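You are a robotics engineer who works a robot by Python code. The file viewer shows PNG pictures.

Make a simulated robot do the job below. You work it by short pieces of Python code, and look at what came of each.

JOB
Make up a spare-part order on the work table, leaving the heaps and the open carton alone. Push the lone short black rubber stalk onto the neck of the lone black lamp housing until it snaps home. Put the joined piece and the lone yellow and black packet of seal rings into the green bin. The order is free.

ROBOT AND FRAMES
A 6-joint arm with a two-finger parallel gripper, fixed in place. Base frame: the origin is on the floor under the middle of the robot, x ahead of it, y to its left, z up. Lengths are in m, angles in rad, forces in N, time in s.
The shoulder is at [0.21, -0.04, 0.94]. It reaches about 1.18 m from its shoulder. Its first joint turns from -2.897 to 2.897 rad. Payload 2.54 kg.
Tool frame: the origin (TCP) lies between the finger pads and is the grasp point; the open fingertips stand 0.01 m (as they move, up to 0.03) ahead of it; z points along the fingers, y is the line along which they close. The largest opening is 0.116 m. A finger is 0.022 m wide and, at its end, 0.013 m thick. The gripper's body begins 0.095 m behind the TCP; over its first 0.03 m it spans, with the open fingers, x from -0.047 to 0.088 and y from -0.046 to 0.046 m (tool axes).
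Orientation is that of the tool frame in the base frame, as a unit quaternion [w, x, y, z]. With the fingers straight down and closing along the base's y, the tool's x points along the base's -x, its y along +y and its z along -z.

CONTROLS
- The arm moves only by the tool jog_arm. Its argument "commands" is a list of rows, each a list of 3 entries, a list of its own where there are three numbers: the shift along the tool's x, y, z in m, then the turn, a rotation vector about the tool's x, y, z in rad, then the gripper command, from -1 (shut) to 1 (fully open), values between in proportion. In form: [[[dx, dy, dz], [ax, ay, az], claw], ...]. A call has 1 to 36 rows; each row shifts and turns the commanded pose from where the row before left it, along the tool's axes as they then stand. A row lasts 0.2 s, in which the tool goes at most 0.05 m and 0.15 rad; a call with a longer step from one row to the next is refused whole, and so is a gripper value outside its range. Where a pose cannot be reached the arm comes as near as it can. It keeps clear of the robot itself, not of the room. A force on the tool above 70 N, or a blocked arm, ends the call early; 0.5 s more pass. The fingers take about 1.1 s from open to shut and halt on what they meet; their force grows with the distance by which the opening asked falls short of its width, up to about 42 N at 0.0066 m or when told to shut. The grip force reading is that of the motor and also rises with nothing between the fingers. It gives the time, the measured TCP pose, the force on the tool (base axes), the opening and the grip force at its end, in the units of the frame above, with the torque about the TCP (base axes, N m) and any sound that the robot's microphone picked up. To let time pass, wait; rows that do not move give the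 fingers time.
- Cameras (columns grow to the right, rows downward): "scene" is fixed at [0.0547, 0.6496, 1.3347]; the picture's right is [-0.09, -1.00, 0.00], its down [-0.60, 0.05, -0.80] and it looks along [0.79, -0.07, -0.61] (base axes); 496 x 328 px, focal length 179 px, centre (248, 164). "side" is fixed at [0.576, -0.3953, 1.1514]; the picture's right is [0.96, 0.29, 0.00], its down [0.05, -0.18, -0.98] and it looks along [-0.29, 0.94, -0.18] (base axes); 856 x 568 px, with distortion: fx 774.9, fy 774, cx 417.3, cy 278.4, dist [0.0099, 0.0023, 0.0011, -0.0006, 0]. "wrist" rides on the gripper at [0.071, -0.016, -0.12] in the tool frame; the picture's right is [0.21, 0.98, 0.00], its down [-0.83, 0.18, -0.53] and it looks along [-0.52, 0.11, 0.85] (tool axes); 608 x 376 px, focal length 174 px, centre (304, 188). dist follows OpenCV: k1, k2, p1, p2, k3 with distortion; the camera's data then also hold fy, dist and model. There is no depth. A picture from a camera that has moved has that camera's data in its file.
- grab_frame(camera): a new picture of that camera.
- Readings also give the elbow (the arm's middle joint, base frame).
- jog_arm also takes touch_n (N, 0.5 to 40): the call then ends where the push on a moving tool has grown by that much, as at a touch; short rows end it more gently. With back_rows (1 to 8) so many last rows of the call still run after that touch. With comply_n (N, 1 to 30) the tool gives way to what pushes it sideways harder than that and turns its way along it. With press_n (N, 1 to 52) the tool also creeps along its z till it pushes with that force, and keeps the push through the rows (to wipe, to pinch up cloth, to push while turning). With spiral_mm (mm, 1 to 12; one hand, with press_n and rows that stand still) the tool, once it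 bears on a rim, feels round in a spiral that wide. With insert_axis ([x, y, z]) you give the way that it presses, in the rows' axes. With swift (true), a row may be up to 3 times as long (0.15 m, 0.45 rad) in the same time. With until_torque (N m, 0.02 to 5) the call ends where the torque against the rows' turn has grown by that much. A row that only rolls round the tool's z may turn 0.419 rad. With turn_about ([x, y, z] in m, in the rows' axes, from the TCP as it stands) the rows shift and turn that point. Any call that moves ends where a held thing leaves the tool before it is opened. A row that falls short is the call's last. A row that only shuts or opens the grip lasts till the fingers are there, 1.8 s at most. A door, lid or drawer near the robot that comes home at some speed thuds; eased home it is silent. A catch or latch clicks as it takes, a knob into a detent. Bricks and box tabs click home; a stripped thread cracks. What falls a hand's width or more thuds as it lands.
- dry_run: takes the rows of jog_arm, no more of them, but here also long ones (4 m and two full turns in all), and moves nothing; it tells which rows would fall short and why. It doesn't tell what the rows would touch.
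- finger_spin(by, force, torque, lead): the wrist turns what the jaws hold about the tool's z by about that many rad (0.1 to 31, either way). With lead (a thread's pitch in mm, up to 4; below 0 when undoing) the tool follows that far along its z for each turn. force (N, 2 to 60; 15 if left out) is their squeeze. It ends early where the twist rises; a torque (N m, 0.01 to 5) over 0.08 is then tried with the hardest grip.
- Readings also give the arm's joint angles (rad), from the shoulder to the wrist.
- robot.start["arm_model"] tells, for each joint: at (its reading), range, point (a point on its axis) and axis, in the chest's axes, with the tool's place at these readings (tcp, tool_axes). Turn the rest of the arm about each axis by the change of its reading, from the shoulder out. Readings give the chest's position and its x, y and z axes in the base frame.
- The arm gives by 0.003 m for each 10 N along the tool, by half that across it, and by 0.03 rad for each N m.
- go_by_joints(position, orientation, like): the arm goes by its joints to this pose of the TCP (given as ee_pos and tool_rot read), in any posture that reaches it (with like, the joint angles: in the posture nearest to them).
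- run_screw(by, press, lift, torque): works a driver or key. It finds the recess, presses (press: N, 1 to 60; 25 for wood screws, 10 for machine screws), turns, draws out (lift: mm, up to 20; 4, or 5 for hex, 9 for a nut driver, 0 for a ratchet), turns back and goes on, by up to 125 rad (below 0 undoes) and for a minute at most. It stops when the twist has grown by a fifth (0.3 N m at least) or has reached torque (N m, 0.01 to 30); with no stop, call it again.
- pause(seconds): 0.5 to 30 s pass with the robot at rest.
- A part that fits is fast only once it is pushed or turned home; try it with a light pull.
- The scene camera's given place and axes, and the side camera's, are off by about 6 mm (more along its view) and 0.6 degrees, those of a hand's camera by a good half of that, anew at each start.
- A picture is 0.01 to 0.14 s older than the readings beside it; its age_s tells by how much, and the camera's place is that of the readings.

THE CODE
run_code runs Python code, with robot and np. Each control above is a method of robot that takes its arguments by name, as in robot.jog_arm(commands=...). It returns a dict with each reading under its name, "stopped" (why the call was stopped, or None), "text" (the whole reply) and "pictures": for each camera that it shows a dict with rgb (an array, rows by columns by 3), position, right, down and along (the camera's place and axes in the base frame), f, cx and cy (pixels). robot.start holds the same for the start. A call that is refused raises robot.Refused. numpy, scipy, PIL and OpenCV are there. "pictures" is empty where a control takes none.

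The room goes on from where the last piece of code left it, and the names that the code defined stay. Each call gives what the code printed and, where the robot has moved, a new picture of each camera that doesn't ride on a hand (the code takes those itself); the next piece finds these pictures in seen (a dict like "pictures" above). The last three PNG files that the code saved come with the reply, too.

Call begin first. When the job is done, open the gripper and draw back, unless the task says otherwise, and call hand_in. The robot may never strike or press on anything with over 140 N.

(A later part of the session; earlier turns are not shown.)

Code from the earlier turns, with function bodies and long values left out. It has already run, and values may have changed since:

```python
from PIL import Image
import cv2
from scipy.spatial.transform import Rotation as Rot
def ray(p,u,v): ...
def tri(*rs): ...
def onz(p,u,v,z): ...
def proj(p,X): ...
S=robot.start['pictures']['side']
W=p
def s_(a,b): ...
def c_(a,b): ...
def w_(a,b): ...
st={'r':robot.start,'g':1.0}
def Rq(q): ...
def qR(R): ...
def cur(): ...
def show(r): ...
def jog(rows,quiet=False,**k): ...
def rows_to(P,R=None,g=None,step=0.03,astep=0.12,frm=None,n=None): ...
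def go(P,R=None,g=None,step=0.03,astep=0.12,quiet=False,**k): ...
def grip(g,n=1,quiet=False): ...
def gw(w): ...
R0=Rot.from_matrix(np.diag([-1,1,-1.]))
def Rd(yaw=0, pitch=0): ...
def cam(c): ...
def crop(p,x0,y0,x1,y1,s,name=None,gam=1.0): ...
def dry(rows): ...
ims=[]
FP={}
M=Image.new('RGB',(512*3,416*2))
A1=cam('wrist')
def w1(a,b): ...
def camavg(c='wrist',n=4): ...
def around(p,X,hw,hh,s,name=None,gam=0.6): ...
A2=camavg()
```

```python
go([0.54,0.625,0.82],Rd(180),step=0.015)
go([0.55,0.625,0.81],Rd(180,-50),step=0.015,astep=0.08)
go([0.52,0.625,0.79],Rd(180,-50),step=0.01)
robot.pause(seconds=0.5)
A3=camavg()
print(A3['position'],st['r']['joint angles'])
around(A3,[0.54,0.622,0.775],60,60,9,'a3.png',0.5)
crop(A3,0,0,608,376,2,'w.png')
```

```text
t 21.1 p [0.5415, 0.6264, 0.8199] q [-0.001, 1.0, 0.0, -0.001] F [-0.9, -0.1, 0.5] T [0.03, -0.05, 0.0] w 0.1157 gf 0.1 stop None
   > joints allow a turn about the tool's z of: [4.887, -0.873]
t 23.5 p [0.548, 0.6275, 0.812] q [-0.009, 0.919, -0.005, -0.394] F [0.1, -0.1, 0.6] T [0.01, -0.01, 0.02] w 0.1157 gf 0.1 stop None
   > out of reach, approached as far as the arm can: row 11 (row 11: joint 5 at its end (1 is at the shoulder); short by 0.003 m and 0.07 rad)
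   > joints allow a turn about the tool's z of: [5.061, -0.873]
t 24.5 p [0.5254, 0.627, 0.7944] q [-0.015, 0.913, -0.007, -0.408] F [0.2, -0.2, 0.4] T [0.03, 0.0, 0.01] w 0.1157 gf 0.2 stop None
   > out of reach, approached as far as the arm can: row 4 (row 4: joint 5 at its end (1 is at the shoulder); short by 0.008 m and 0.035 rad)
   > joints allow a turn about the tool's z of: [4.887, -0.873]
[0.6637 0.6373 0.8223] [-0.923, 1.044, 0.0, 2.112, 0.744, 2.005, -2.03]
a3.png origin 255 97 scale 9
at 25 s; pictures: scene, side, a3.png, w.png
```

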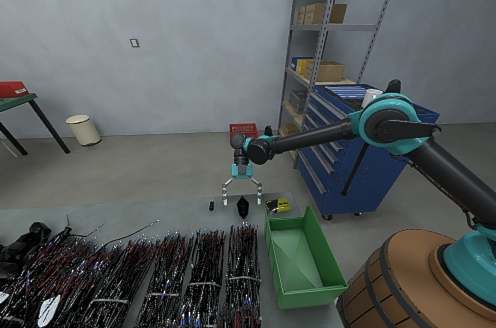

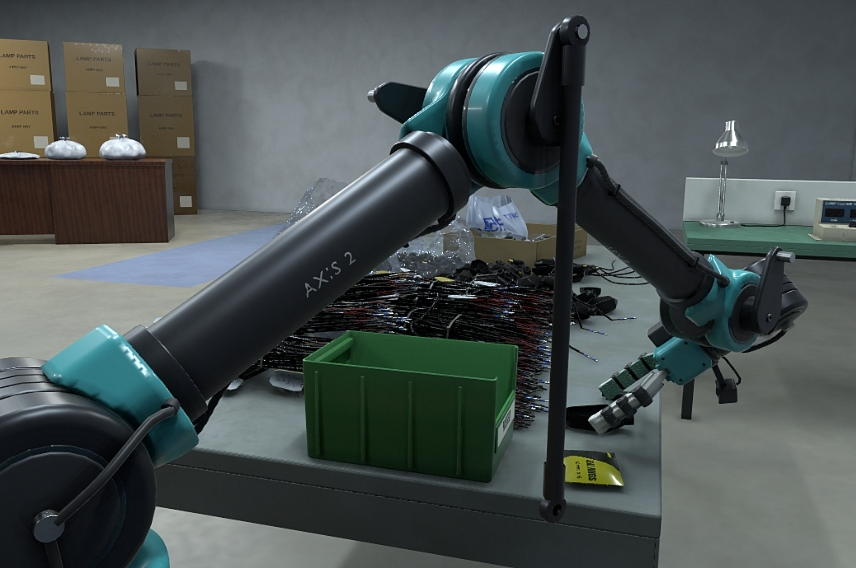

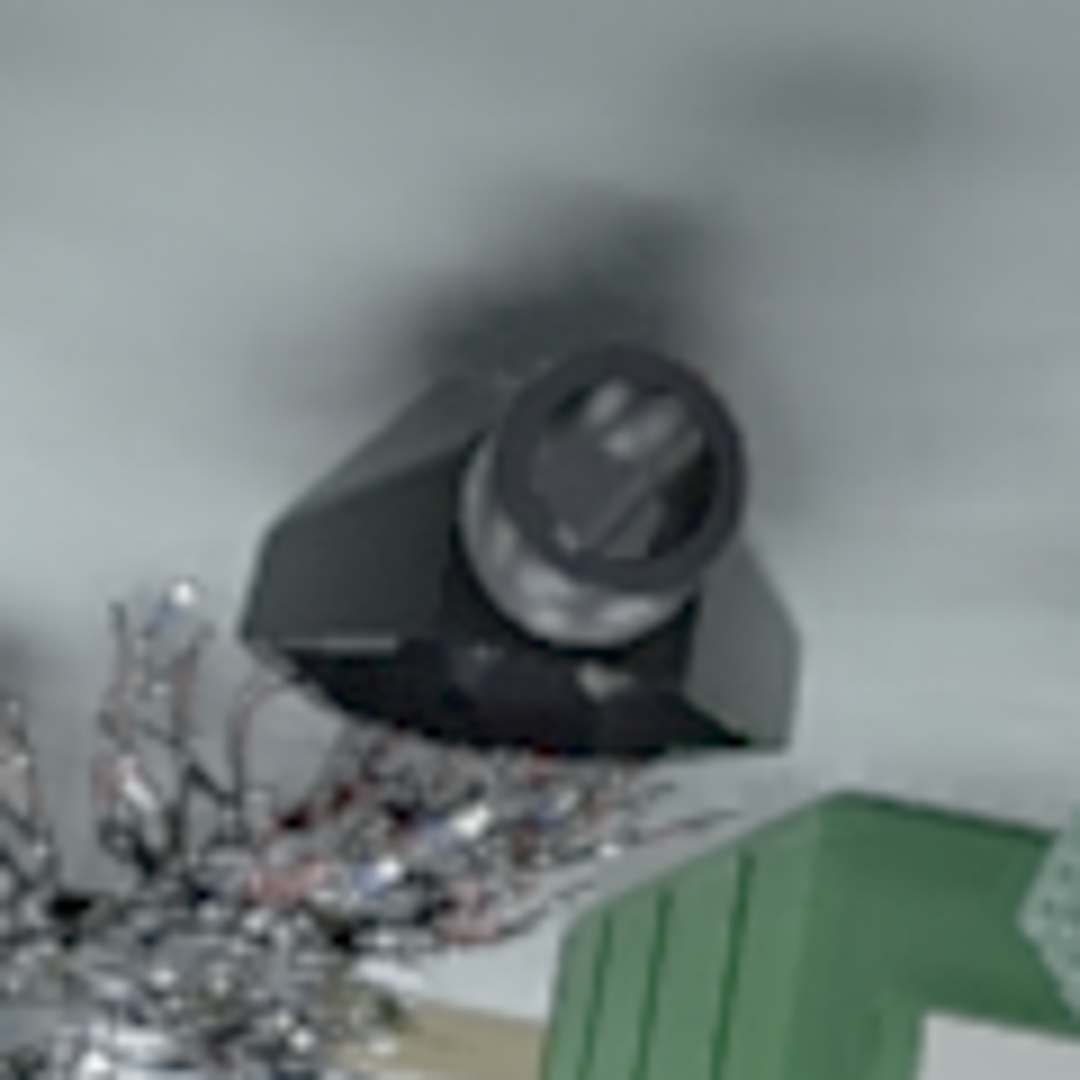

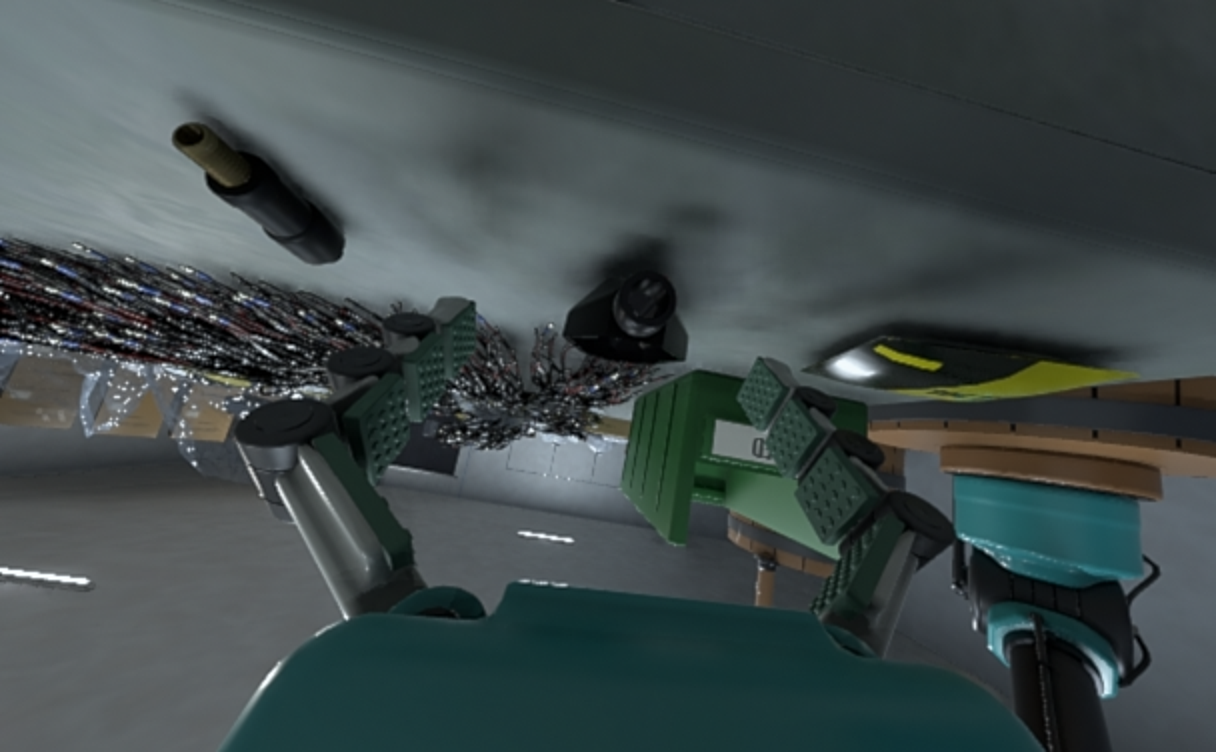

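```python
go([0.55,0.627,0.83],None,step=0.015,quiet=True)
go([0.52,0.68,0.85],Rd(180),step=0.02,astep=0.1)
go([0.49,0.745,0.85],Rd(180),step=0.02)
go([0.51,0.745,0.80],Rd(180),step=0.015)
robot.pause(seconds=0.5)
A4=camavg()
around(A4,[0.545,0.745,0.762],45,45,12,'a4.png',0.6)
go([0.54,0.745,0.85],Rd(180),step=0.02,quiet=True)
go([0.54,0.745,0.85],Rd(90),step=0.02)
go([0.53,0.77,0.79],Rd(90),step=0.015)
robot.pause(seconds=0.5)
A5=camavg()
around(A5,[0.545,0.745,0.762],50,35,12,'a5.png',0.6)
crop(A5,0,0,608,376,2,'w.png')
```

```text
t 28.6 p [0.5199, 0.6774, 0.8503] q [0.003, 1.0, 0.006, -0.008] F [-0.3, -0.3, -0.1] T [0.0, 0.04, 0.01] w 0.1157 gf 0.0 stop None
   > joints allow a turn about the tool's z of: [4.887, -0.873]
t 29.8 p [0.4893, 0.7459, 0.8495] q [0.004, 1.0, 0.0, 0.002] F [-0.1, 0.3, -0.6] T [-0.02, -0.04, 0.0] w 0.1157 gf 0.0 stop None
   > joints allow a turn about the tool's z of: [4.887, -1.047]
t 30.9 p [0.51, 0.7441, 0.7997] q [-0.002, 1.0, 0.002, 0.0] F [-0.7, 0.1, 0.6] T [0.03, 0.01, 0.0] w 0.1157 gf 0.1 stop None
   > joints allow a turn about the tool's z of: [4.887, -1.047]
a4.png origin 267 86 scale 12
t 35.7 p [0.5391, 0.7435, 0.8496] q [0.0, -0.707, 0.708, -0.002] F [0.5, 0.2, 0.7] T [0.01, 0.01, 0.0] w 0.1157 gf 0.0 stop None
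   > joints allow a turn about the tool's z of: [3.316, -2.618]
t 37.1 p [0.5303, 0.7715, 0.7904] q [-0.001, 0.708, -0.706, 0.002] F [0.4, -0.1, 0.2] T [0.03, 0.0, -0.01] w 0.1157 gf 0.0 stop None
   > joints allow a turn about the tool's z of: [3.316, -2.618]
a5.png origin 243 103 scale 12
at 38 s; pictures: scene, side, a4.png, a5.png, w.png
```

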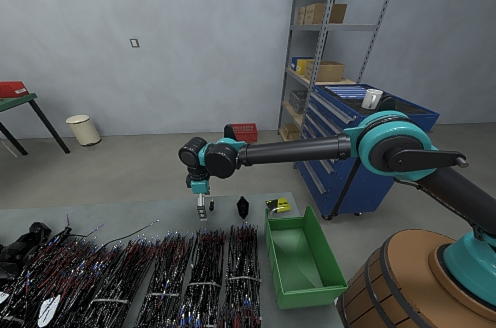

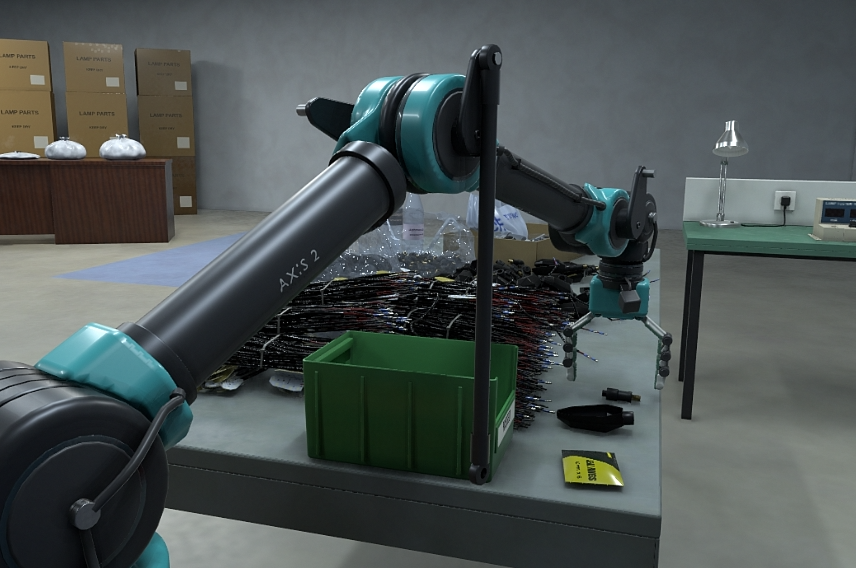

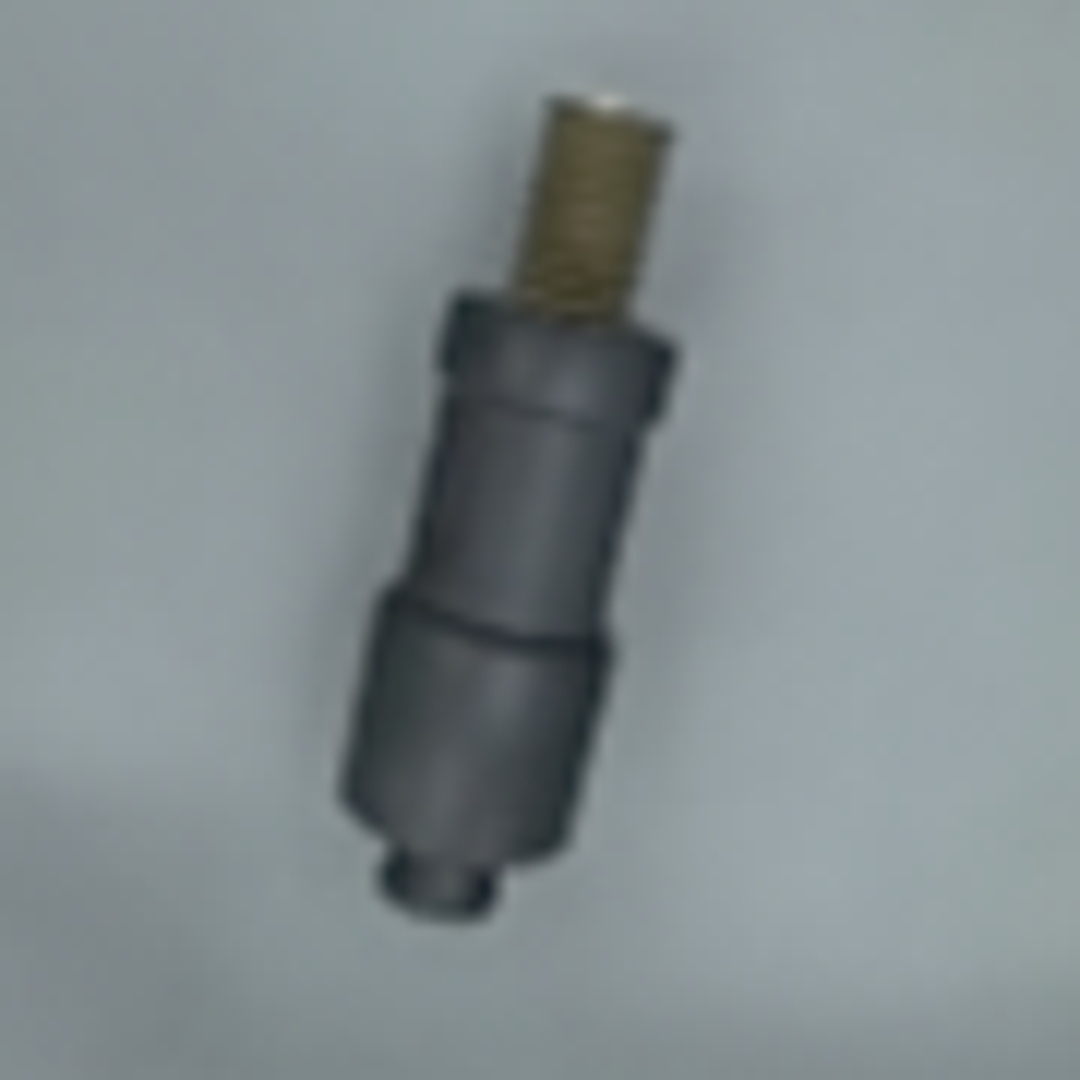

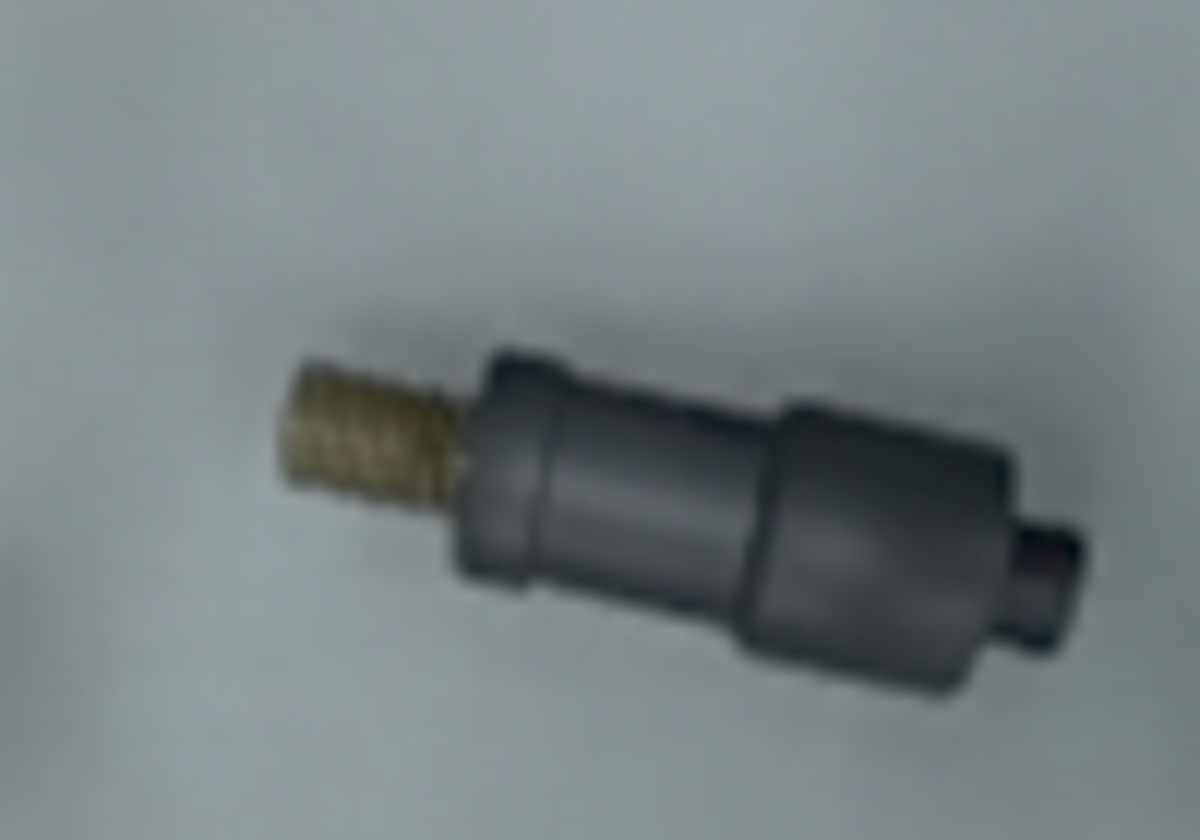

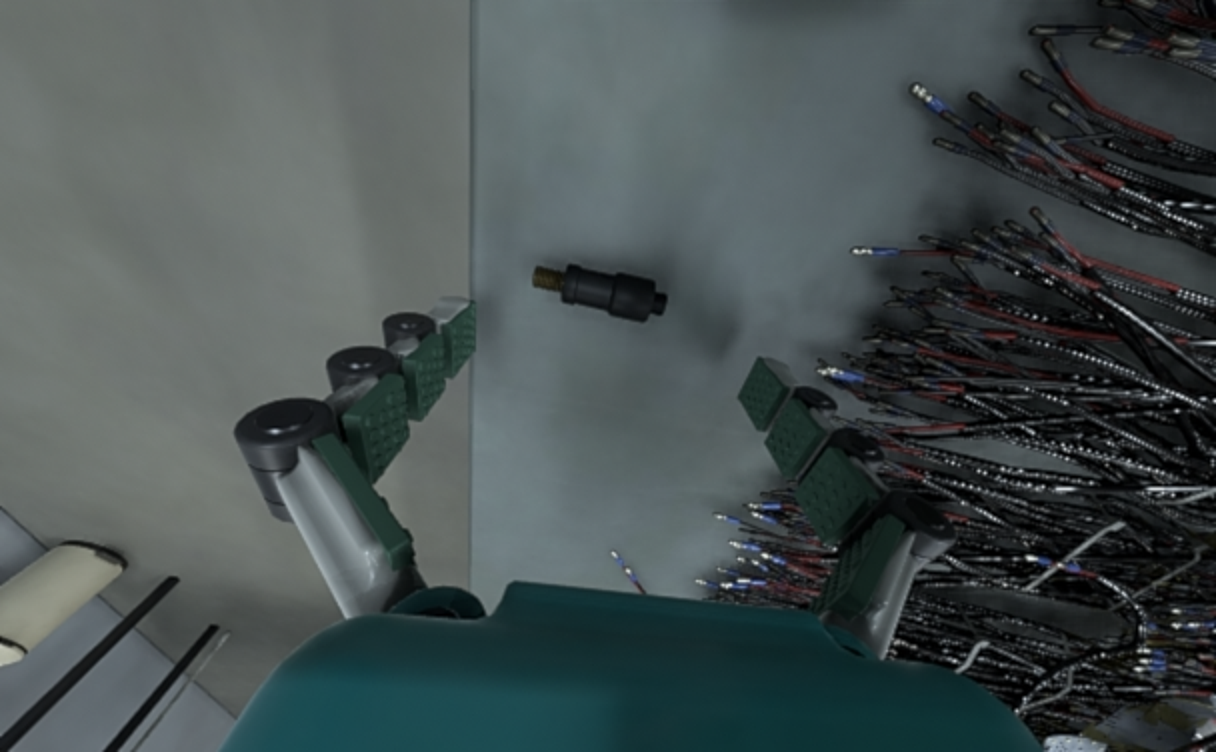

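```python
from scipy.optimize import least_squares
def corr(p,d):
    M=np.array([p['right'],p['down'],p['along']]).T
    q=dict(p);q['position']=np.array(p['position'])+M@d[:3]
    M2=M@Rot.from_rotvec(d[3:6]).as_matrix()
    q['right'],q['down'],q['along']=M2.T
    return q
obs=[('brass',A1,200+308/6,100+155/6),('brass',A4,267+608/12,86+112/12),('brass',A5,243+296/12,103+420/12),('brass',A3,95,68.5),
('peg',A4,267+436/12,86+890/12),('peg',A5,243+1071/12,103+595/12),('peg',A1,200+293/6,100+403/6),
('neck',A1,200+912/6,100+338/6),('neck',A2,231+756/8,101+172/8),('neck',A3,255+620/9,97+467/9),
('corner',A1,1019/2,316/2),('corner',W,793/2,342/2),('corner',FP[0.0][1],489/2,400/2),
('pk1',A1,940/2,361/2),('pk1',W,831/2,329/2),('pk1',A3,1138/2,375/2),
('crimp',A1,603/2,423/2),('crimp',A2,231+268/8,101+878/8),('crimp',A3,255+182/9,97+593/9),('crimp',A5,918/2,91/2),
]
sobs=[('brass',520+843/7,360+268/7),('peg',520+575/7,360+232/7),('neck',520+795/7,360+405/7),('pk1',520+727/7,360+882/7),('corner',661,517)]
names=sorted(set(o[0] for o in obs))
for n in names: print(n,tri(*[ray(o[1],o[2],o[3]) for o in obs if o[0]==n]))
obs=[o for o in obs if not(o[0]=='crimp' and o[1] is A5)]
X0=np.concatenate([tri(*[ray(o[1],o[2],o[3]) for o in obs if o[0]==n])[0] for n in names])
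def res(x):
    d=x[:6];ds=x[6:12];X=dict(zip(names,x[12:].reshape(-1,3)))
    r=[(proj(corr(p,d),X[n])-[u,v])/0.8 for n,p,u,v in obs]+[(proj(corr(S,ds),X[n])-[u,v])/0.6 for n,u,v in sobs]
    return np.concatenate(r+[d[:3]/0.003,d[3:]/0.005,ds[:3]/0.006,ds[3:]/0.008])
so=least_squares(res,np.r_[np.zeros(12),X0],x_scale=0.001)
DW=so.x[:6];DS=so.x[6:12];print(DW,DS)
cov=np.linalg.inv(so.jac.T@so.jac);print(np.sqrt(np.diag(cov))[:12])
for n,X,e in zip(names,so.x[12:].reshape(-1,3),np.sqrt(np.diag(cov))[12:].reshape(-1,3)):print(n,X,e)
print(np.round(so.fun,1))
```

```text
brass (array([0.571 , 0.7479, 0.7639]), [0.0023, 0.0024, 0.0042, 0.0016])
corner (array([0.5965, 0.4025, 0.7571]), [0.0082, 0.0078, 0.0038])
crimp (array([0.4499, 0.6595, 0.7593]), [0.0017, 0.0018, 0.0005, 0.0031])
neck (array([0.5666, 0.6207, 0.7791]), [0.001, 0.0006, 0.0005])
peg (array([0.5116, 0.7483, 0.7577]), [0.003, 0.0046, 0.0017])
pk1 (array([0.5612, 0.4427, 0.7675]), [0.0047, 0.0082, 0.0041])
[-0.0038  0.0012  0.0019 -0.0044 -0.0045  0.0021] [ 0.0006 -0.0004  0.001   0.0003 -0.0021 -0.0035]
[0.0006 0.0008 0.0006 0.0028 0.002  0.0028 0.0039 0.0041 0.0051 0.004
 0.0028 0.0068]
brass [0.57   0.7509 0.7672] [0.0005 0.0005 0.0008]
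corner [0.5993 0.4029 0.7561] [0.0008 0.0012 0.001 ]
crimp [0.4515 0.6638 0.763 ] [0.0017 0.0007 0.0014]
neck [0.5634 0.6249 0.7807] [0.0006 0.0006 0.0007]
peg [0.5147 0.7507 0.7681] [0.0006 0.0006 0.0013]
pk1 [0.5597 0.4423 0.767 ] [0.0007 0.0011 0.0008]
[-2.  -0.3  1.3  0.3 -0.3  0.7  0.7 -0.6  0.5  0.8 -0.9 -0.4 -1.5  0.6
 -0.5  0.2  0.7 -0.2 -0.3  0.1 -0.  -0.3 -0.4  0.7  0.5 -0.3  0.7  0.5
  0.5 -0.2 -0.2 -0.4  0.1 -0.3  0.2  0.3 -0.3 -0.1  0.  -0.8 -0.1  0.6
 -0.1  0.2  0.4  0.1 -0.2 -0.1 -1.3  0.4  0.6 -0.9 -0.9  0.4  0.1 -0.1
  0.2  0.  -0.3 -0.4]
at 38 s; pictures: none, as the robot has not moved
```

```python
def ony(p,u,v,y):
    o,d=ray(p,u,v);return o+d*(y-o[1])/d[1]
Sc=corr(S,DS)
for n,a,b,y in [('mouth',795,405,.625),('bot front',600,503,.616),('bot rear',350,468,.620),('tip bot',262,400,.623),('tip top',262,350,.627),('neck base',718,405,.625)]:
    print(n,ony(Sc,520+a/7,360+b/7,y))
A2c=corr(A2,DW)
for n,a,b,z in [('L',420,510,.79),('R',893,600,.79),('tip',548,948,.787),('L2',440,835,.79),('R2',705,880,.79),('mouth',756,172,.7807),('boss',597,712,.775)]:
    print(n,onz(A2c,231+a/8,101+b/8,z))
go([0.535,0.76,0.85],Rd(90),step=0.02,quiet=True)
go([0.535,0.69,0.85],Rd(0),g=gw(0.017),step=0.02)
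go([0.535,0.69,0.805],Rd(0),step=0.015)
r=go([0.535,0.69,0.775],Rd(0),step=0.002,touch_n=3)
r=robot.pause(seconds=0.5);st['r']=r;show(r)
T0=camavg('side')
crop(T0,540,330,700,450,7,'s.png',0.7)
p_,R_=cur()
go(p_+[0,0,0.05],None,step=0.02)
for ph in (30,35,40,-45,-55):
    dry(rows_to([0.60,0.625,0.80] if ph>0 else [0.48,0.625,0.90],Rd(0,ph)))
print(Rd(0,30).as_matrix())
```

```text
mouth [0.5635 0.625  0.7809]
bot front [0.529  0.616  0.7605]
bot rear [0.4815 0.62   0.7604]
tip bot [0.4639 0.623  0.7711]
tip top [0.4631 0.627  0.7799]
neck base [0.5494 0.625  0.7793]
L [0.5267 0.6504 0.79  ]
R [0.5271 0.6011 0.79  ]
tip [0.4693 0.6259 0.787 ]
L2 [0.4865 0.642  0.79  ]
R2 [0.4867 0.6104 0.79  ]
mouth [0.5632 0.6252 0.7807]
boss [0.4974 0.6258 0.775 ]
t 42.2 p [0.5334, 0.6905, 0.849] q [0.0, 0.0, 1.0, 0.0] F [0.5, 0.6, 0.6] T [-0.02, 0.0, 0.01] w 0.0163 gf 0.1 stop None
   > joints allow a turn about the tool's z of: [1.745, -4.014]
t 43.2 p [0.535, 0.6911, 0.8059] q [0.0, -0.001, 1.0, 0.0] F [-0.3, 0.3, 0.2] T [-0.02, 0.0, -0.02] w 0.0163 gf 0.1 stop None
   > joints allow a turn about the tool's z of: [1.745, -4.014]
t 45.9 p [0.5357, 0.6888, 0.7902] q [0.0, 0.003, 1.0, -0.001] F [0.4, 0.0, 1.2] T [0.01, -0.01, 0.02] w 0.0163 gf 0.1 stop stopped in row 11: the force on the tool changed by as much as was asked; the commanded pose now lies on the row's line, as far along as the tool got
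   > joints allow a turn about the tool's z of: [1.745, -4.014]
   > stopped in row 11: the force on the tool changed by as much as was asked; the commanded pose now lies on the row's line, as far along as the tool got
t 46.4 p [0.5364, 0.6897, 0.79] q [0.0, 0.003, 1.0, -0.001] F [0.4, 1.0, -0.6] T [-0.02, 0.02, -0.01] w 0.0163 gf 0.0 stop None
   > mean force: [0.22, 0.0, 0.28]
t 47.4 p [0.5356, 0.6888, 0.8388] q [0.0, 0.003, 1.0, -0.001] F [0.4, 0.3, -1.0] T [0.0, 0.02, 0.0] w 0.0163 gf 0.1 stop None
   > joints allow a turn about the tool's z of: [1.745, -4.014]
every row is in reach
every row is in reach
every row is in reach
every row is in reach
every row is in reach
[[-0.866  0.    -0.5  ]
 [ 0.     1.     0.   ]
 [ 0.5    0.    -0.866]]
at 47 s; pictures: scene, side, s.png
```

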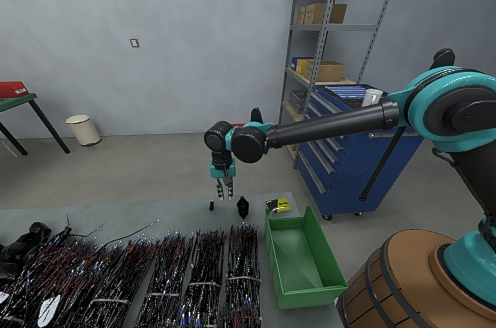

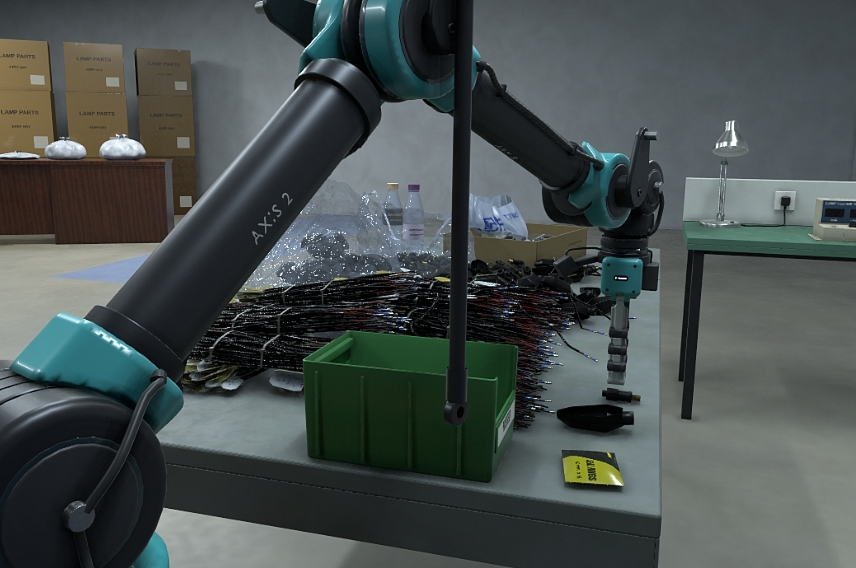

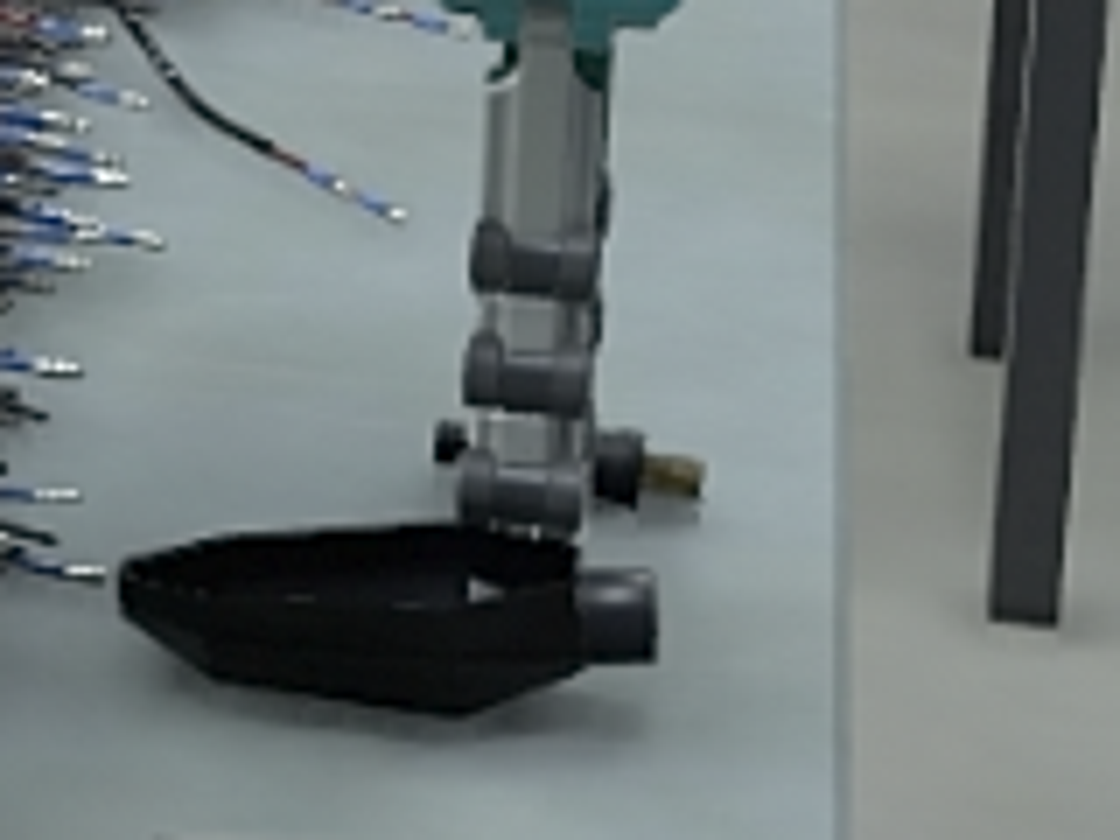

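```python
go([0.527,0.6257,0.85],Rd(0),g=gw(0.075),step=0.02)
go([0.527,0.6257,0.80],Rd(0),step=0.005,touch_n=4)
r=robot.pause(seconds=1);st['r']=r;show(r)
B0=corr(camavg(),DW)
around(B0,[0.52,0.625,0.78],90,70,6,'w.png',0.6)
print(onz(B0,*proj(B0,[0.527,0.625,0.79]),0.79))
```

```text
t 48.7 p [0.5255, 0.6259, 0.8499] q [0.0, -0.001, 1.0, 0.0] F [-0.3, 0.2, 0.5] T [-0.01, 0.01, 0.01] w 0.0753 gf 0.2 stop None
   > joints allow a turn about the tool's z of: [1.745, -4.014]
t 51.1 p [0.5292, 0.6276, 0.8002] q [0.0, -0.001, 1.0, -0.001] F [-0.6, -1.3, -0.2] T [-0.03, 0.03, -0.01] w 0.0753 gf 0.0 stop None
   > joints allow a turn about the tool's z of: [1.745, -4.014]
t 52.1 p [0.5291, 0.6276, 0.8005] q [0.0, -0.001, 1.0, -0.001] F [-0.1, 0.4, 0.1] T [0.04, 0.01, 0.03] w 0.0753 gf 0.1 stop None
   > mean force: [0.19, 0.06, 0.29]
w.png origin 220 90 scale 6
[0.527 0.625 0.79 ]
at 52 s; pictures: scene, side, w.png
```

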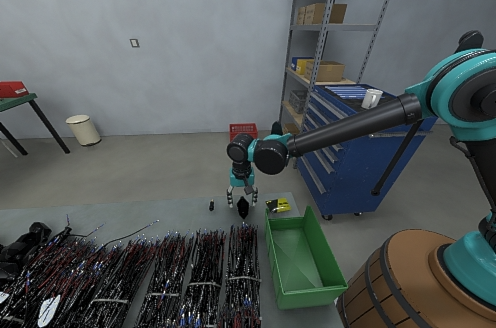

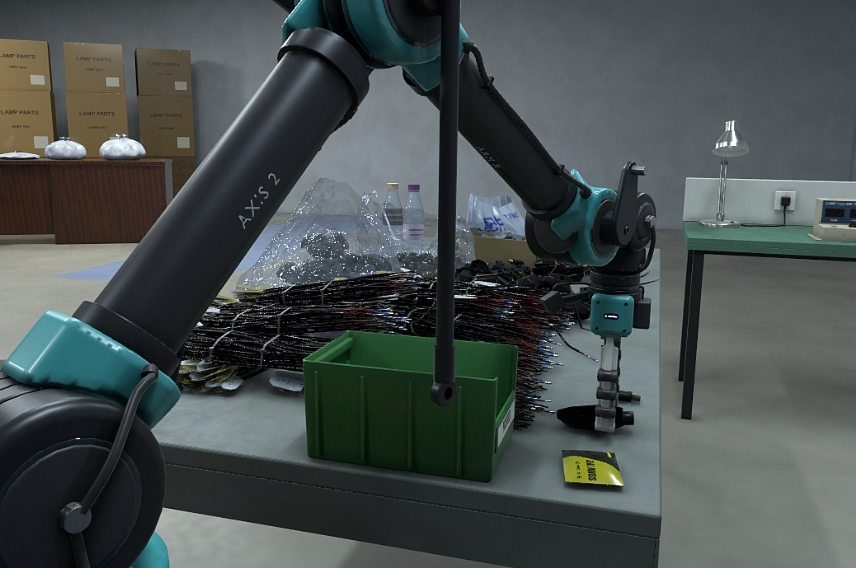

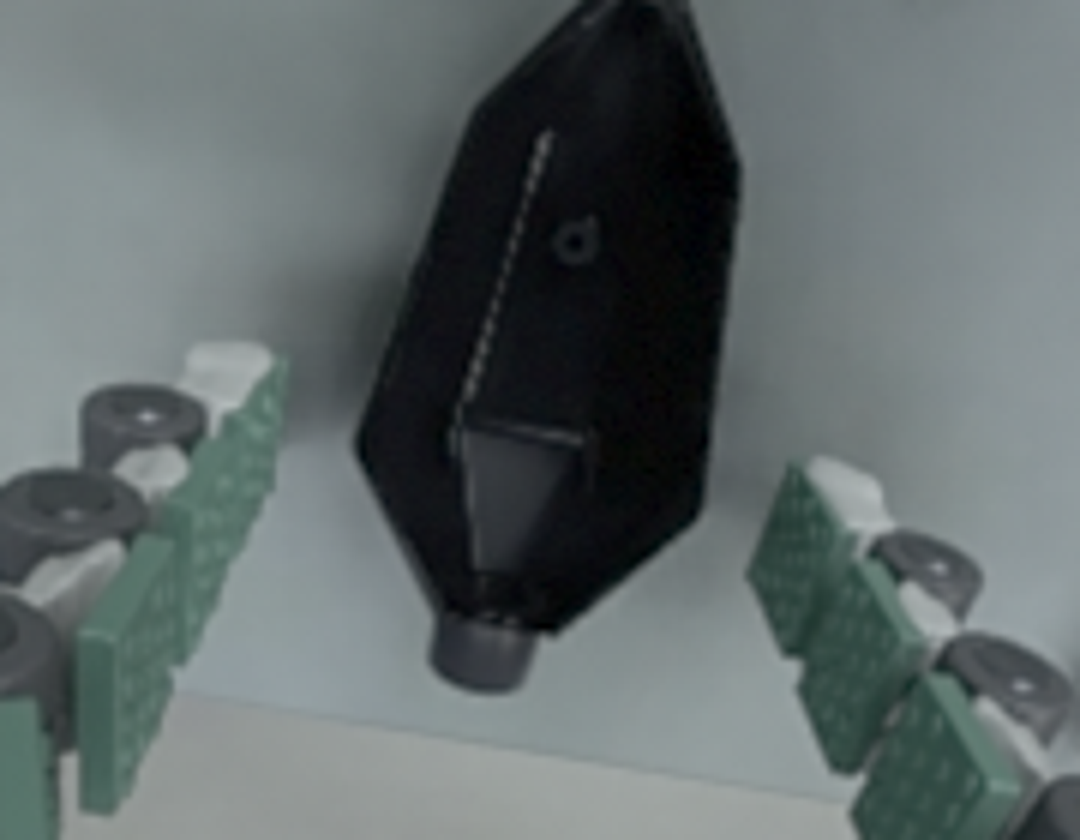

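```python
cmd={'p':np.array([0.5285,0.627,0.8001]),'R':Rd(0)}
def jog(rows,quiet=False,**k):
    r=robot.jog_arm(commands=rows,**k);st['r']=r;st['g']=rows[-1][2]
    if r['stopped'] or 'out of reach' in r['text'] or 'press_n' in k or 'comply_n' in k:
        cmd['p'],cmd['R']=cur()
    else:
        for d,a,g in rows:
            cmd['p']=cmd['p']+cmd['R'].apply(d);cmd['R']=cmd['R']*Rot.from_rotvec(a)
    if not quiet: show(r);print('   err mm',np.round((cur()[0]-cmd['p'])*1000,1),'deg',np.round(np.degrees((cur()[1]*cmd['R'].inv()).as_rotvec()),2))
    return r
def show(r):
    print('t',r['clock'],'p',r['ee_pos'],'q',r['tool_rot'],'F',r['contact_force'],'T',r['ft_torque'],'w',r['width'],'gf',r['gripper_force'])
    for l in r['text'].split('\n'):
        if l.split(':')[0] not in('clock','ee_pos','tool_rot','contact_force','ft_torque','width','gripper_force','joint angles','elbow','chest position','chest axes',"joints allow a turn about the tool's z of"): print('   >',l)
def go(P,R=None,g=None,step=0.03,astep=0.12,quiet=False,**k):
    rows=rows_to(P,R,g,step,astep,frm=(cmd['p'],cmd['R']))
    while rows:
        r=jog(rows[:36],quiet=quiet,**k);rows=rows[36:]
        if r['stopped']:break
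    return r
def wait(s=0.5):
    r=robot.pause(seconds=s);st['r']=r;show(r);return r
go([0.527,0.6255,0.799],Rd(0),step=0.002)
for w in (0.060,0.052,0.047):
    grip(gw(w))
```

```text
t 52.7 p [0.5269, 0.6252, 0.7992] q [0.0, -0.001, 1.0, -0.001] F [-0.8, -0.3, -0.5] T [0.01, 0.0, 0.0] w 0.0753 gf 0.1
   err mm [-0.1 -0.3  0.2] deg [-0.11  0.    0.11]
t 53.5 p [0.5266, 0.6246, 0.7995] q [-0.001, -0.001, 1.0, -0.001] F [0.5, -0.1, 0.2] T [0.01, 0.01, 0.02] w 0.0606 gf 0.0
   > mean force: [0.12, -0.29, 0.15]
   err mm [-0.4 -0.9  0.5] deg [-0.11  0.11  0.11]
t 54.3 p [0.5271, 0.6254, 0.7992] q [-0.001, -0.001, 1.0, -0.002] F [-0.3, 0.0, 0.3] T [-0.04, 0.02, 0.01] w 0.0524 gf 0.0
   > mean force: [-0.56, -0.13, 0.05]
   err mm [ 0.1 -0.1  0.2] deg [-0.23  0.11  0.11]
t 55.1 p [0.5256, 0.6239, 0.8002] q [-0.001, -0.001, 1.0, -0.003] F [0.4, -0.6, 0.3] T [-0.05, -0.01, -0.01] w 0.051 gf 23.0
   > mean force: [0.05, -0.04, 0.19]
   err mm [-1.4 -1.6  1.2] deg [-0.34  0.11  0.11]
at 55 s; pictures: scene, side
```

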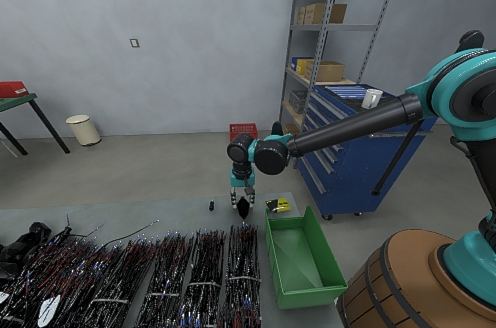

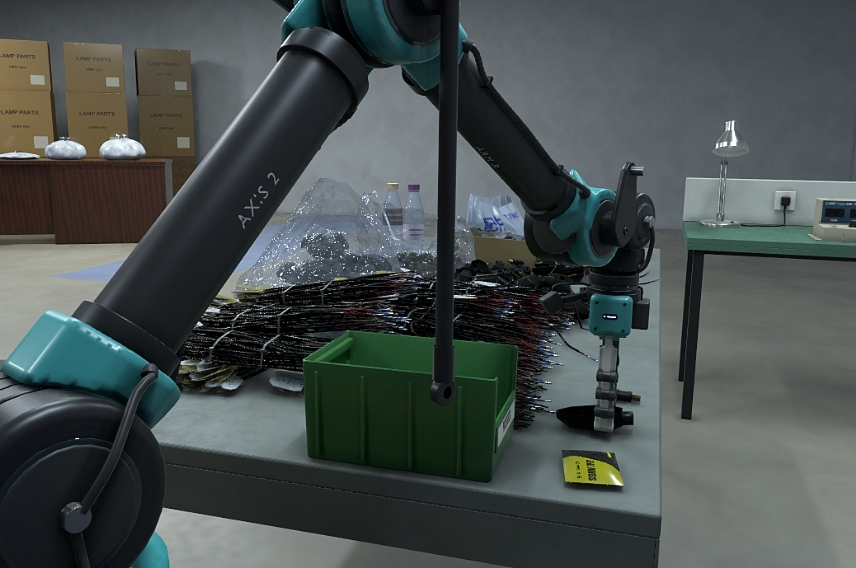

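```python
go([0.527,0.6255,0.806],Rd(0),step=0.003)
go([0.545,0.635,0.806],Rd(0),step=0.005)
wait(2)
go([0.545,0.635,0.7985],Rd(0),step=0.0015,touch_n=3)
grip(gw(0.056));grip(gw(0.075))
wait(0.5)
B1=corr(camavg(),DW)
around(B1,[0.535,0.635,0.78],90,80,6,'w.png',0.6)
go([0.545,0.635,0.85],Rd(0),step=0.015)
S1=corr(camavg('side'),DS)
crop(S1,540,330,700,450,7,'s.png',0.7)
```

```text
t 56.0 p [0.5268, 0.6258, 0.8068] q [-0.001, -0.002, 1.0, -0.003] F [-0.2, 0.6, -0.1] T [-0.02, -0.02, 0.03] w 0.051 gf 22.6
   err mm [-0.2  0.3  0.8] deg [-0.34  0.11  0.23]
t 57.5 p [0.5443, 0.6338, 0.807] q [-0.002, -0.001, 1.0, 0.001] F [0.0, 0.4, 1.2] T [0.05, 0.03, 0.01] w 0.0516 gf 7.1
   err mm [-0.7 -1.2  1. ] deg [0.11 0.23 0.11]
t 59.5 p [0.5445, 0.6337, 0.8071] q [-0.003, -0.001, 1.0, 0.001] F [-0.5, 0.6, 2.0] T [-0.01, 0.06, -0.02] w 0.0511 gf 20.6
   > mean force: [-0.78, 0.48, 2.23]
t 60.6 p [0.5457, 0.6331, 0.8067] q [-0.002, -0.001, 1.0, 0.001] F [-0.7, -0.4, 0.3] T [0.03, -0.01, -0.01] w 0.0511 gf 20.1
   > stopped in row 3: the force on the tool changed by as much as was asked; the commanded pose now lies on the row's line, as far along as the tool got
   err mm [0. 0. 0.] deg [0. 0. 0.]
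t 61.3 p [0.5443, 0.6336, 0.8057] q [-0.002, -0.002, 1.0, 0.0] F [0.1, -0.3, -0.6] T [0.01, 0.01, 0.01] w 0.0564 gf 0.1
   > mean force: [0.22, -0.17, 0.35]
   err mm [-1.4  0.5 -1. ] deg [-0.11 -0.    0.11]
t 62.1 p [0.5443, 0.6338, 0.8062] q [0.001, -0.002, 1.0, -0.001] F [0.5, 0.4, -0.3] T [0.03, -0.02, -0.03] w 0.075 gf 0.0
   > mean force: [0.18, 0.16, 0.44]
   err mm [-1.4  0.7 -0.5] deg [-0.23 -0.34  0.11]
t 62.6 p [0.5443, 0.6339, 0.8062] q [0.001, -0.002, 1.0, -0.001] F [0.3, 0.5, -0.3] T [-0.03, -0.02, -0.03] w 0.075 gf 0.0
   > mean force: [-0.44, -0.14, 0.07]
w.png origin 222 77 scale 6
t 63.6 p [0.5427, 0.6362, 0.8487] q [0.001, -0.002, 1.0, -0.001] F [-0.9, -0.9, -0.2] T [0.03, 0.01, 0.02] w 0.075 gf 0.1
   err mm [-2.3  1.2 -1.3] deg [-0.11 -0.11  0.23]
at 64 s; pictures: scene, side, w.png, s.png
```

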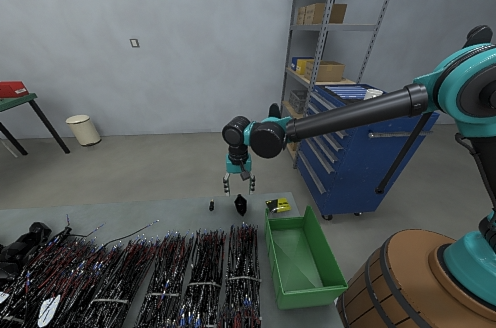

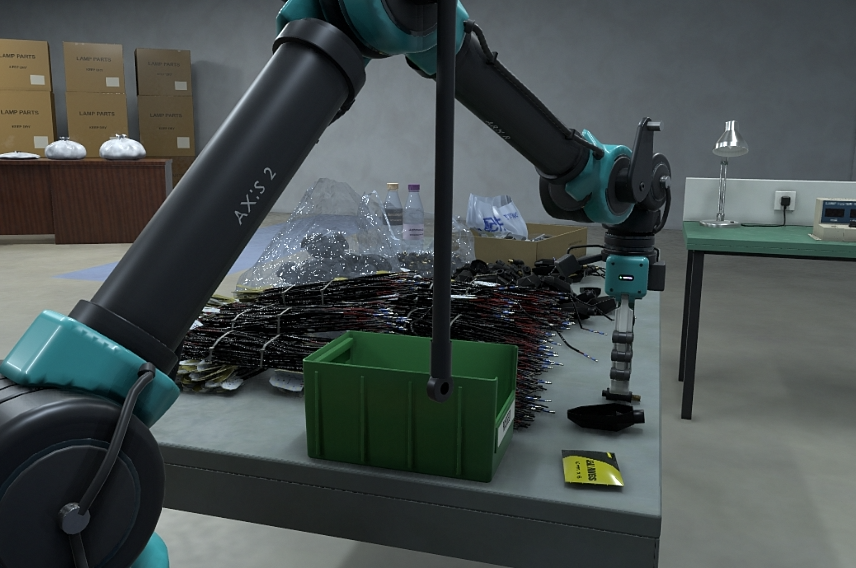

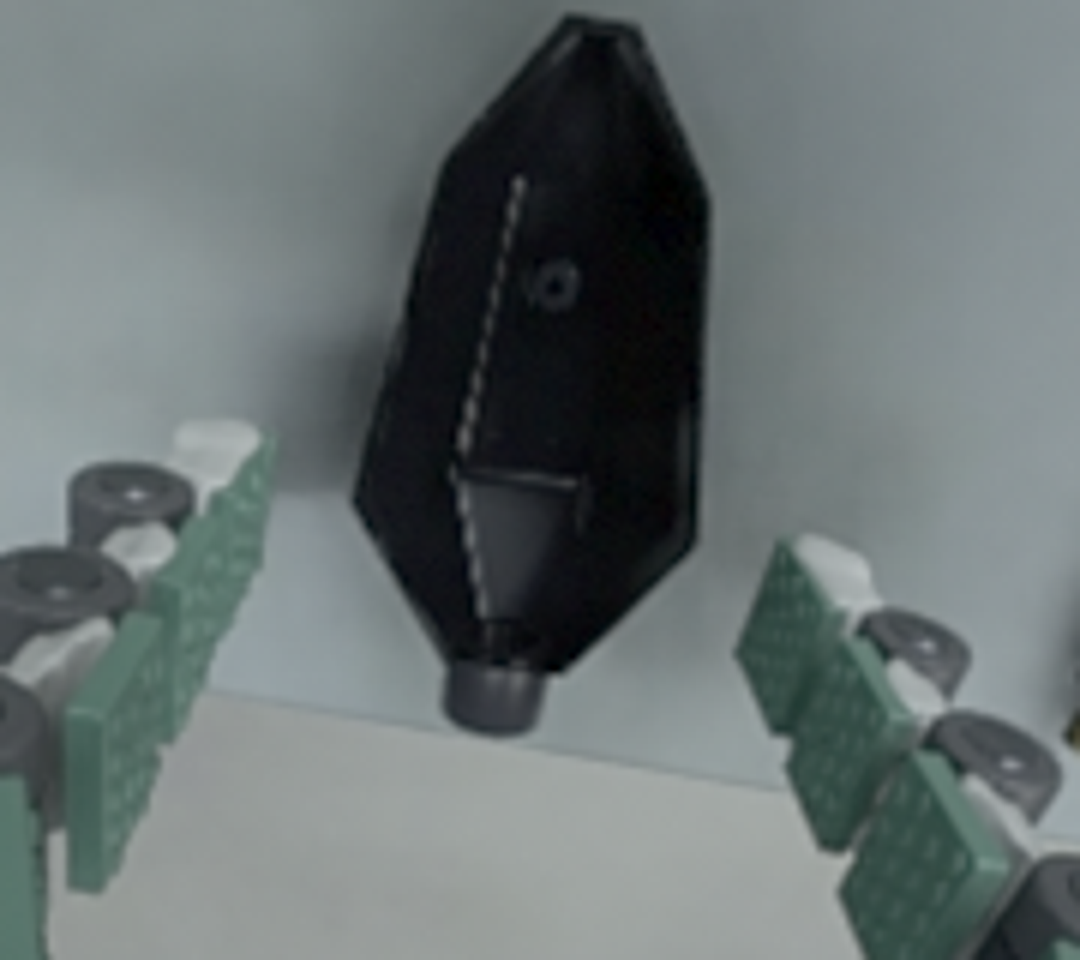

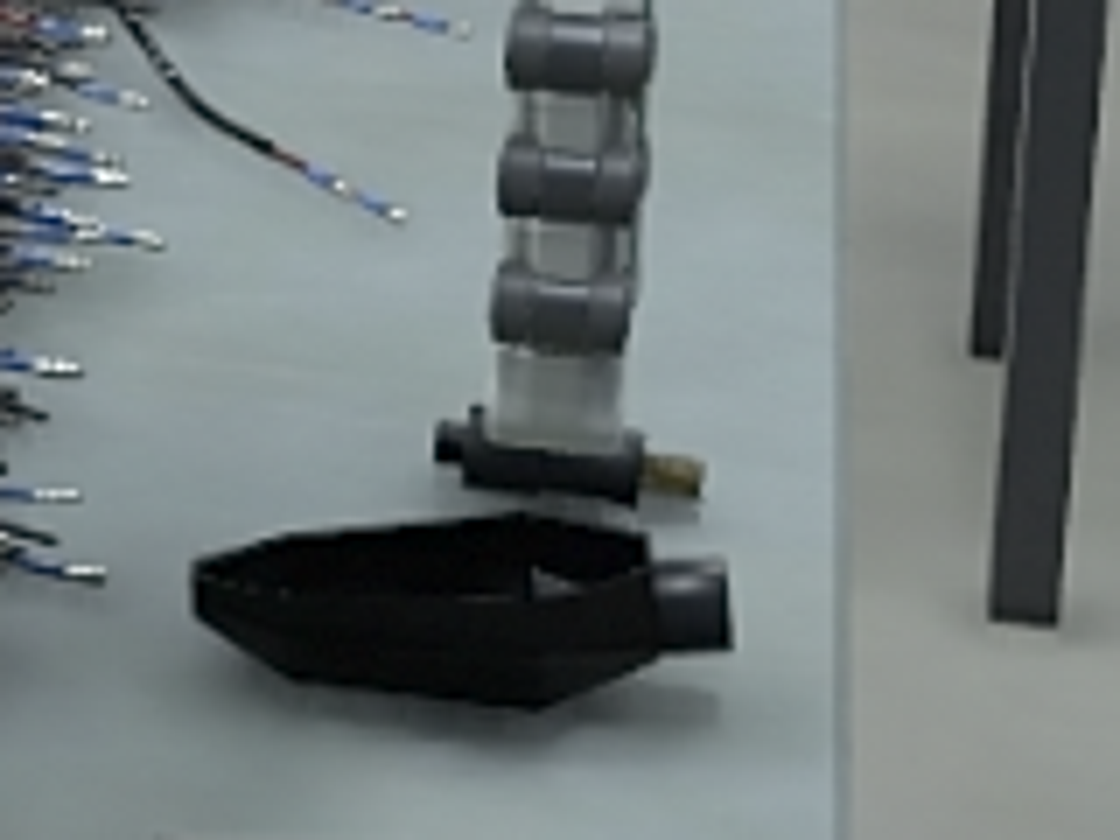

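```python
def ortho(p,c,z,hw,hh,res=0.0001,name=None,gam=0.6,grid=0.01,marks=()):
    # top-down rectified view on plane z; image right = +x, up = +y
    xs=np.arange(c[0]-hw,c[0]+hw,res);ys=np.arange(c[1]+hh,c[1]-hh,-res)
    X,Y=np.meshgrid(xs,ys);D=np.stack([X,Y,np.full_like(X,z)],-1)-p['position']
    dd=D@p['along'];u=p['cx']+p['f']*(D@p['right'])/dd-0.5;v=p['cy']+p['f']*(D@p['down'])/dd-0.5
    a=cv2.remap(p['rgb'].astype(np.float32),u.astype(np.float32),v.astype(np.float32),cv2.INTER_CUBIC)
    a=np.ascontiguousarray((np.clip(a/255,0,1)**gam*255).astype(np.uint8))
    for x in np.arange(np.ceil(xs[0]/grid)*grid,xs[-1],grid):
        i=int(round((x-xs[0])/res));cv2.putText(a,'%.3f'%x,(i-20,14),0,0.45,(255,255,0),1)
        for y in np.arange(np.ceil(ys[-1]/grid)*grid,ys[0],grid):
            j=int(round((ys[0]-y)/res));cv2.drawMarker(a,(i,j),(255,255,0),cv2.MARKER_CROSS,7,1);cv2.putText(a,'%.3f'%y,(0,j+4),0,0.45,(255,255,0),1)
    for m in marks: cv2.drawMarker(a,(int((m[0]-xs[0])/res),int((ys[0]-m[1])/res)),(255,0,0),cv2.MARKER_TILTED_CROSS,11,1)
    print(name,'x0 %.4f y0 %.4f res %g'%(xs[0],ys[0],res))
    if name:Image.fromarray(a).save(name)
    return a
go([0.59,0.625,0.84],Rd(0,30),g=gw(0.075),step=0.015,astep=0.08)
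go([0.60,0.625,0.815],Rd(0,30),step=0.01)
wait()
B2=corr(camavg(),DW);print(B2['position'])
ortho(B2,[0.54,0.633],0.781,0.07,0.04,name='o1.png')
go([0.59,0.625,0.85],Rd(0,30),step=0.015,quiet=True)
go([0.5465,0.7508,0.85],Rd(0,30),g=gw(0.045),step=0.02)
go([0.5465,0.7508,0.812],Rd(0,30),step=0.01)
wait()
B3=corr(camavg(),DW)
ortho(B3,[0.54,0.75],0.7685,0.05,0.04,name='o2.png')
S2=corr(camavg('side'),DS)
crop(S2,560,300,720,450,7,'s.png',0.7)
```

```text
t 65.4 p [0.5892, 0.626, 0.8405] q [-0.258, -0.001, 0.966, -0.002] F [0.4, 0.2, 0.6] T [0.01, 0.01, 0.02] w 0.075 gf 0.2
   err mm [-0.8  1.   0.5] deg [-0.19 -0.09  0.17]
t 66.4 p [0.5982, 0.6267, 0.8134] q [-0.258, -0.001, 0.966, -0.003] F [1.2, 0.6, 1.0] T [0.04, 0.01, -0.02] w 0.075 gf 0.1
   err mm [-1.8  1.7 -1.6] deg [-0.3  -0.09  0.2 ]
t 66.9 p [0.5983, 0.6267, 0.8136] q [-0.258, -0.001, 0.966, -0.003] F [-0.3, 0.4, 0.6] T [0.03, 0.01, 0.03] w 0.075 gf 0.1
   > mean force: [-0.34, 0.03, 0.31]
[0.6007 0.6075 0.9522]
o1.png x0 0.4700 y0 0.6730 res 0.0001
t 69.6 p [0.5448, 0.7545, 0.849] q [-0.257, 0.0, 0.966, -0.005] F [0.5, 0.4, 1.0] T [0.0, -0.01, -0.02] w 0.0451 gf 0.1
   err mm [-1.7  3.7 -1. ] deg [-0.55 -0.2   0.15]
t 70.7 p [0.5453, 0.7534, 0.8113] q [-0.258, 0.0, 0.966, -0.002] F [0.8, 0.0, -1.0] T [0.0, -0.03, -0.04] w 0.0451 gf 0.1
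   err mm [-1.2  2.6 -0.7] deg [-0.22 -0.09  0.06]
t 71.2 p [0.5463, 0.7525, 0.8114] q [-0.258, 0.0, 0.966, -0.002] F [0.3, -0.1, 0.1] T [-0.02, -0.01, 0.0] w 0.0451 gf 0.0
   > mean force: [-0.19, 0.06, 0.38]
o2.png x0 0.4900 y0 0.7900 res 0.0001
at 71 s; pictures: scene, side, o1.png, o2.png, s.png
```

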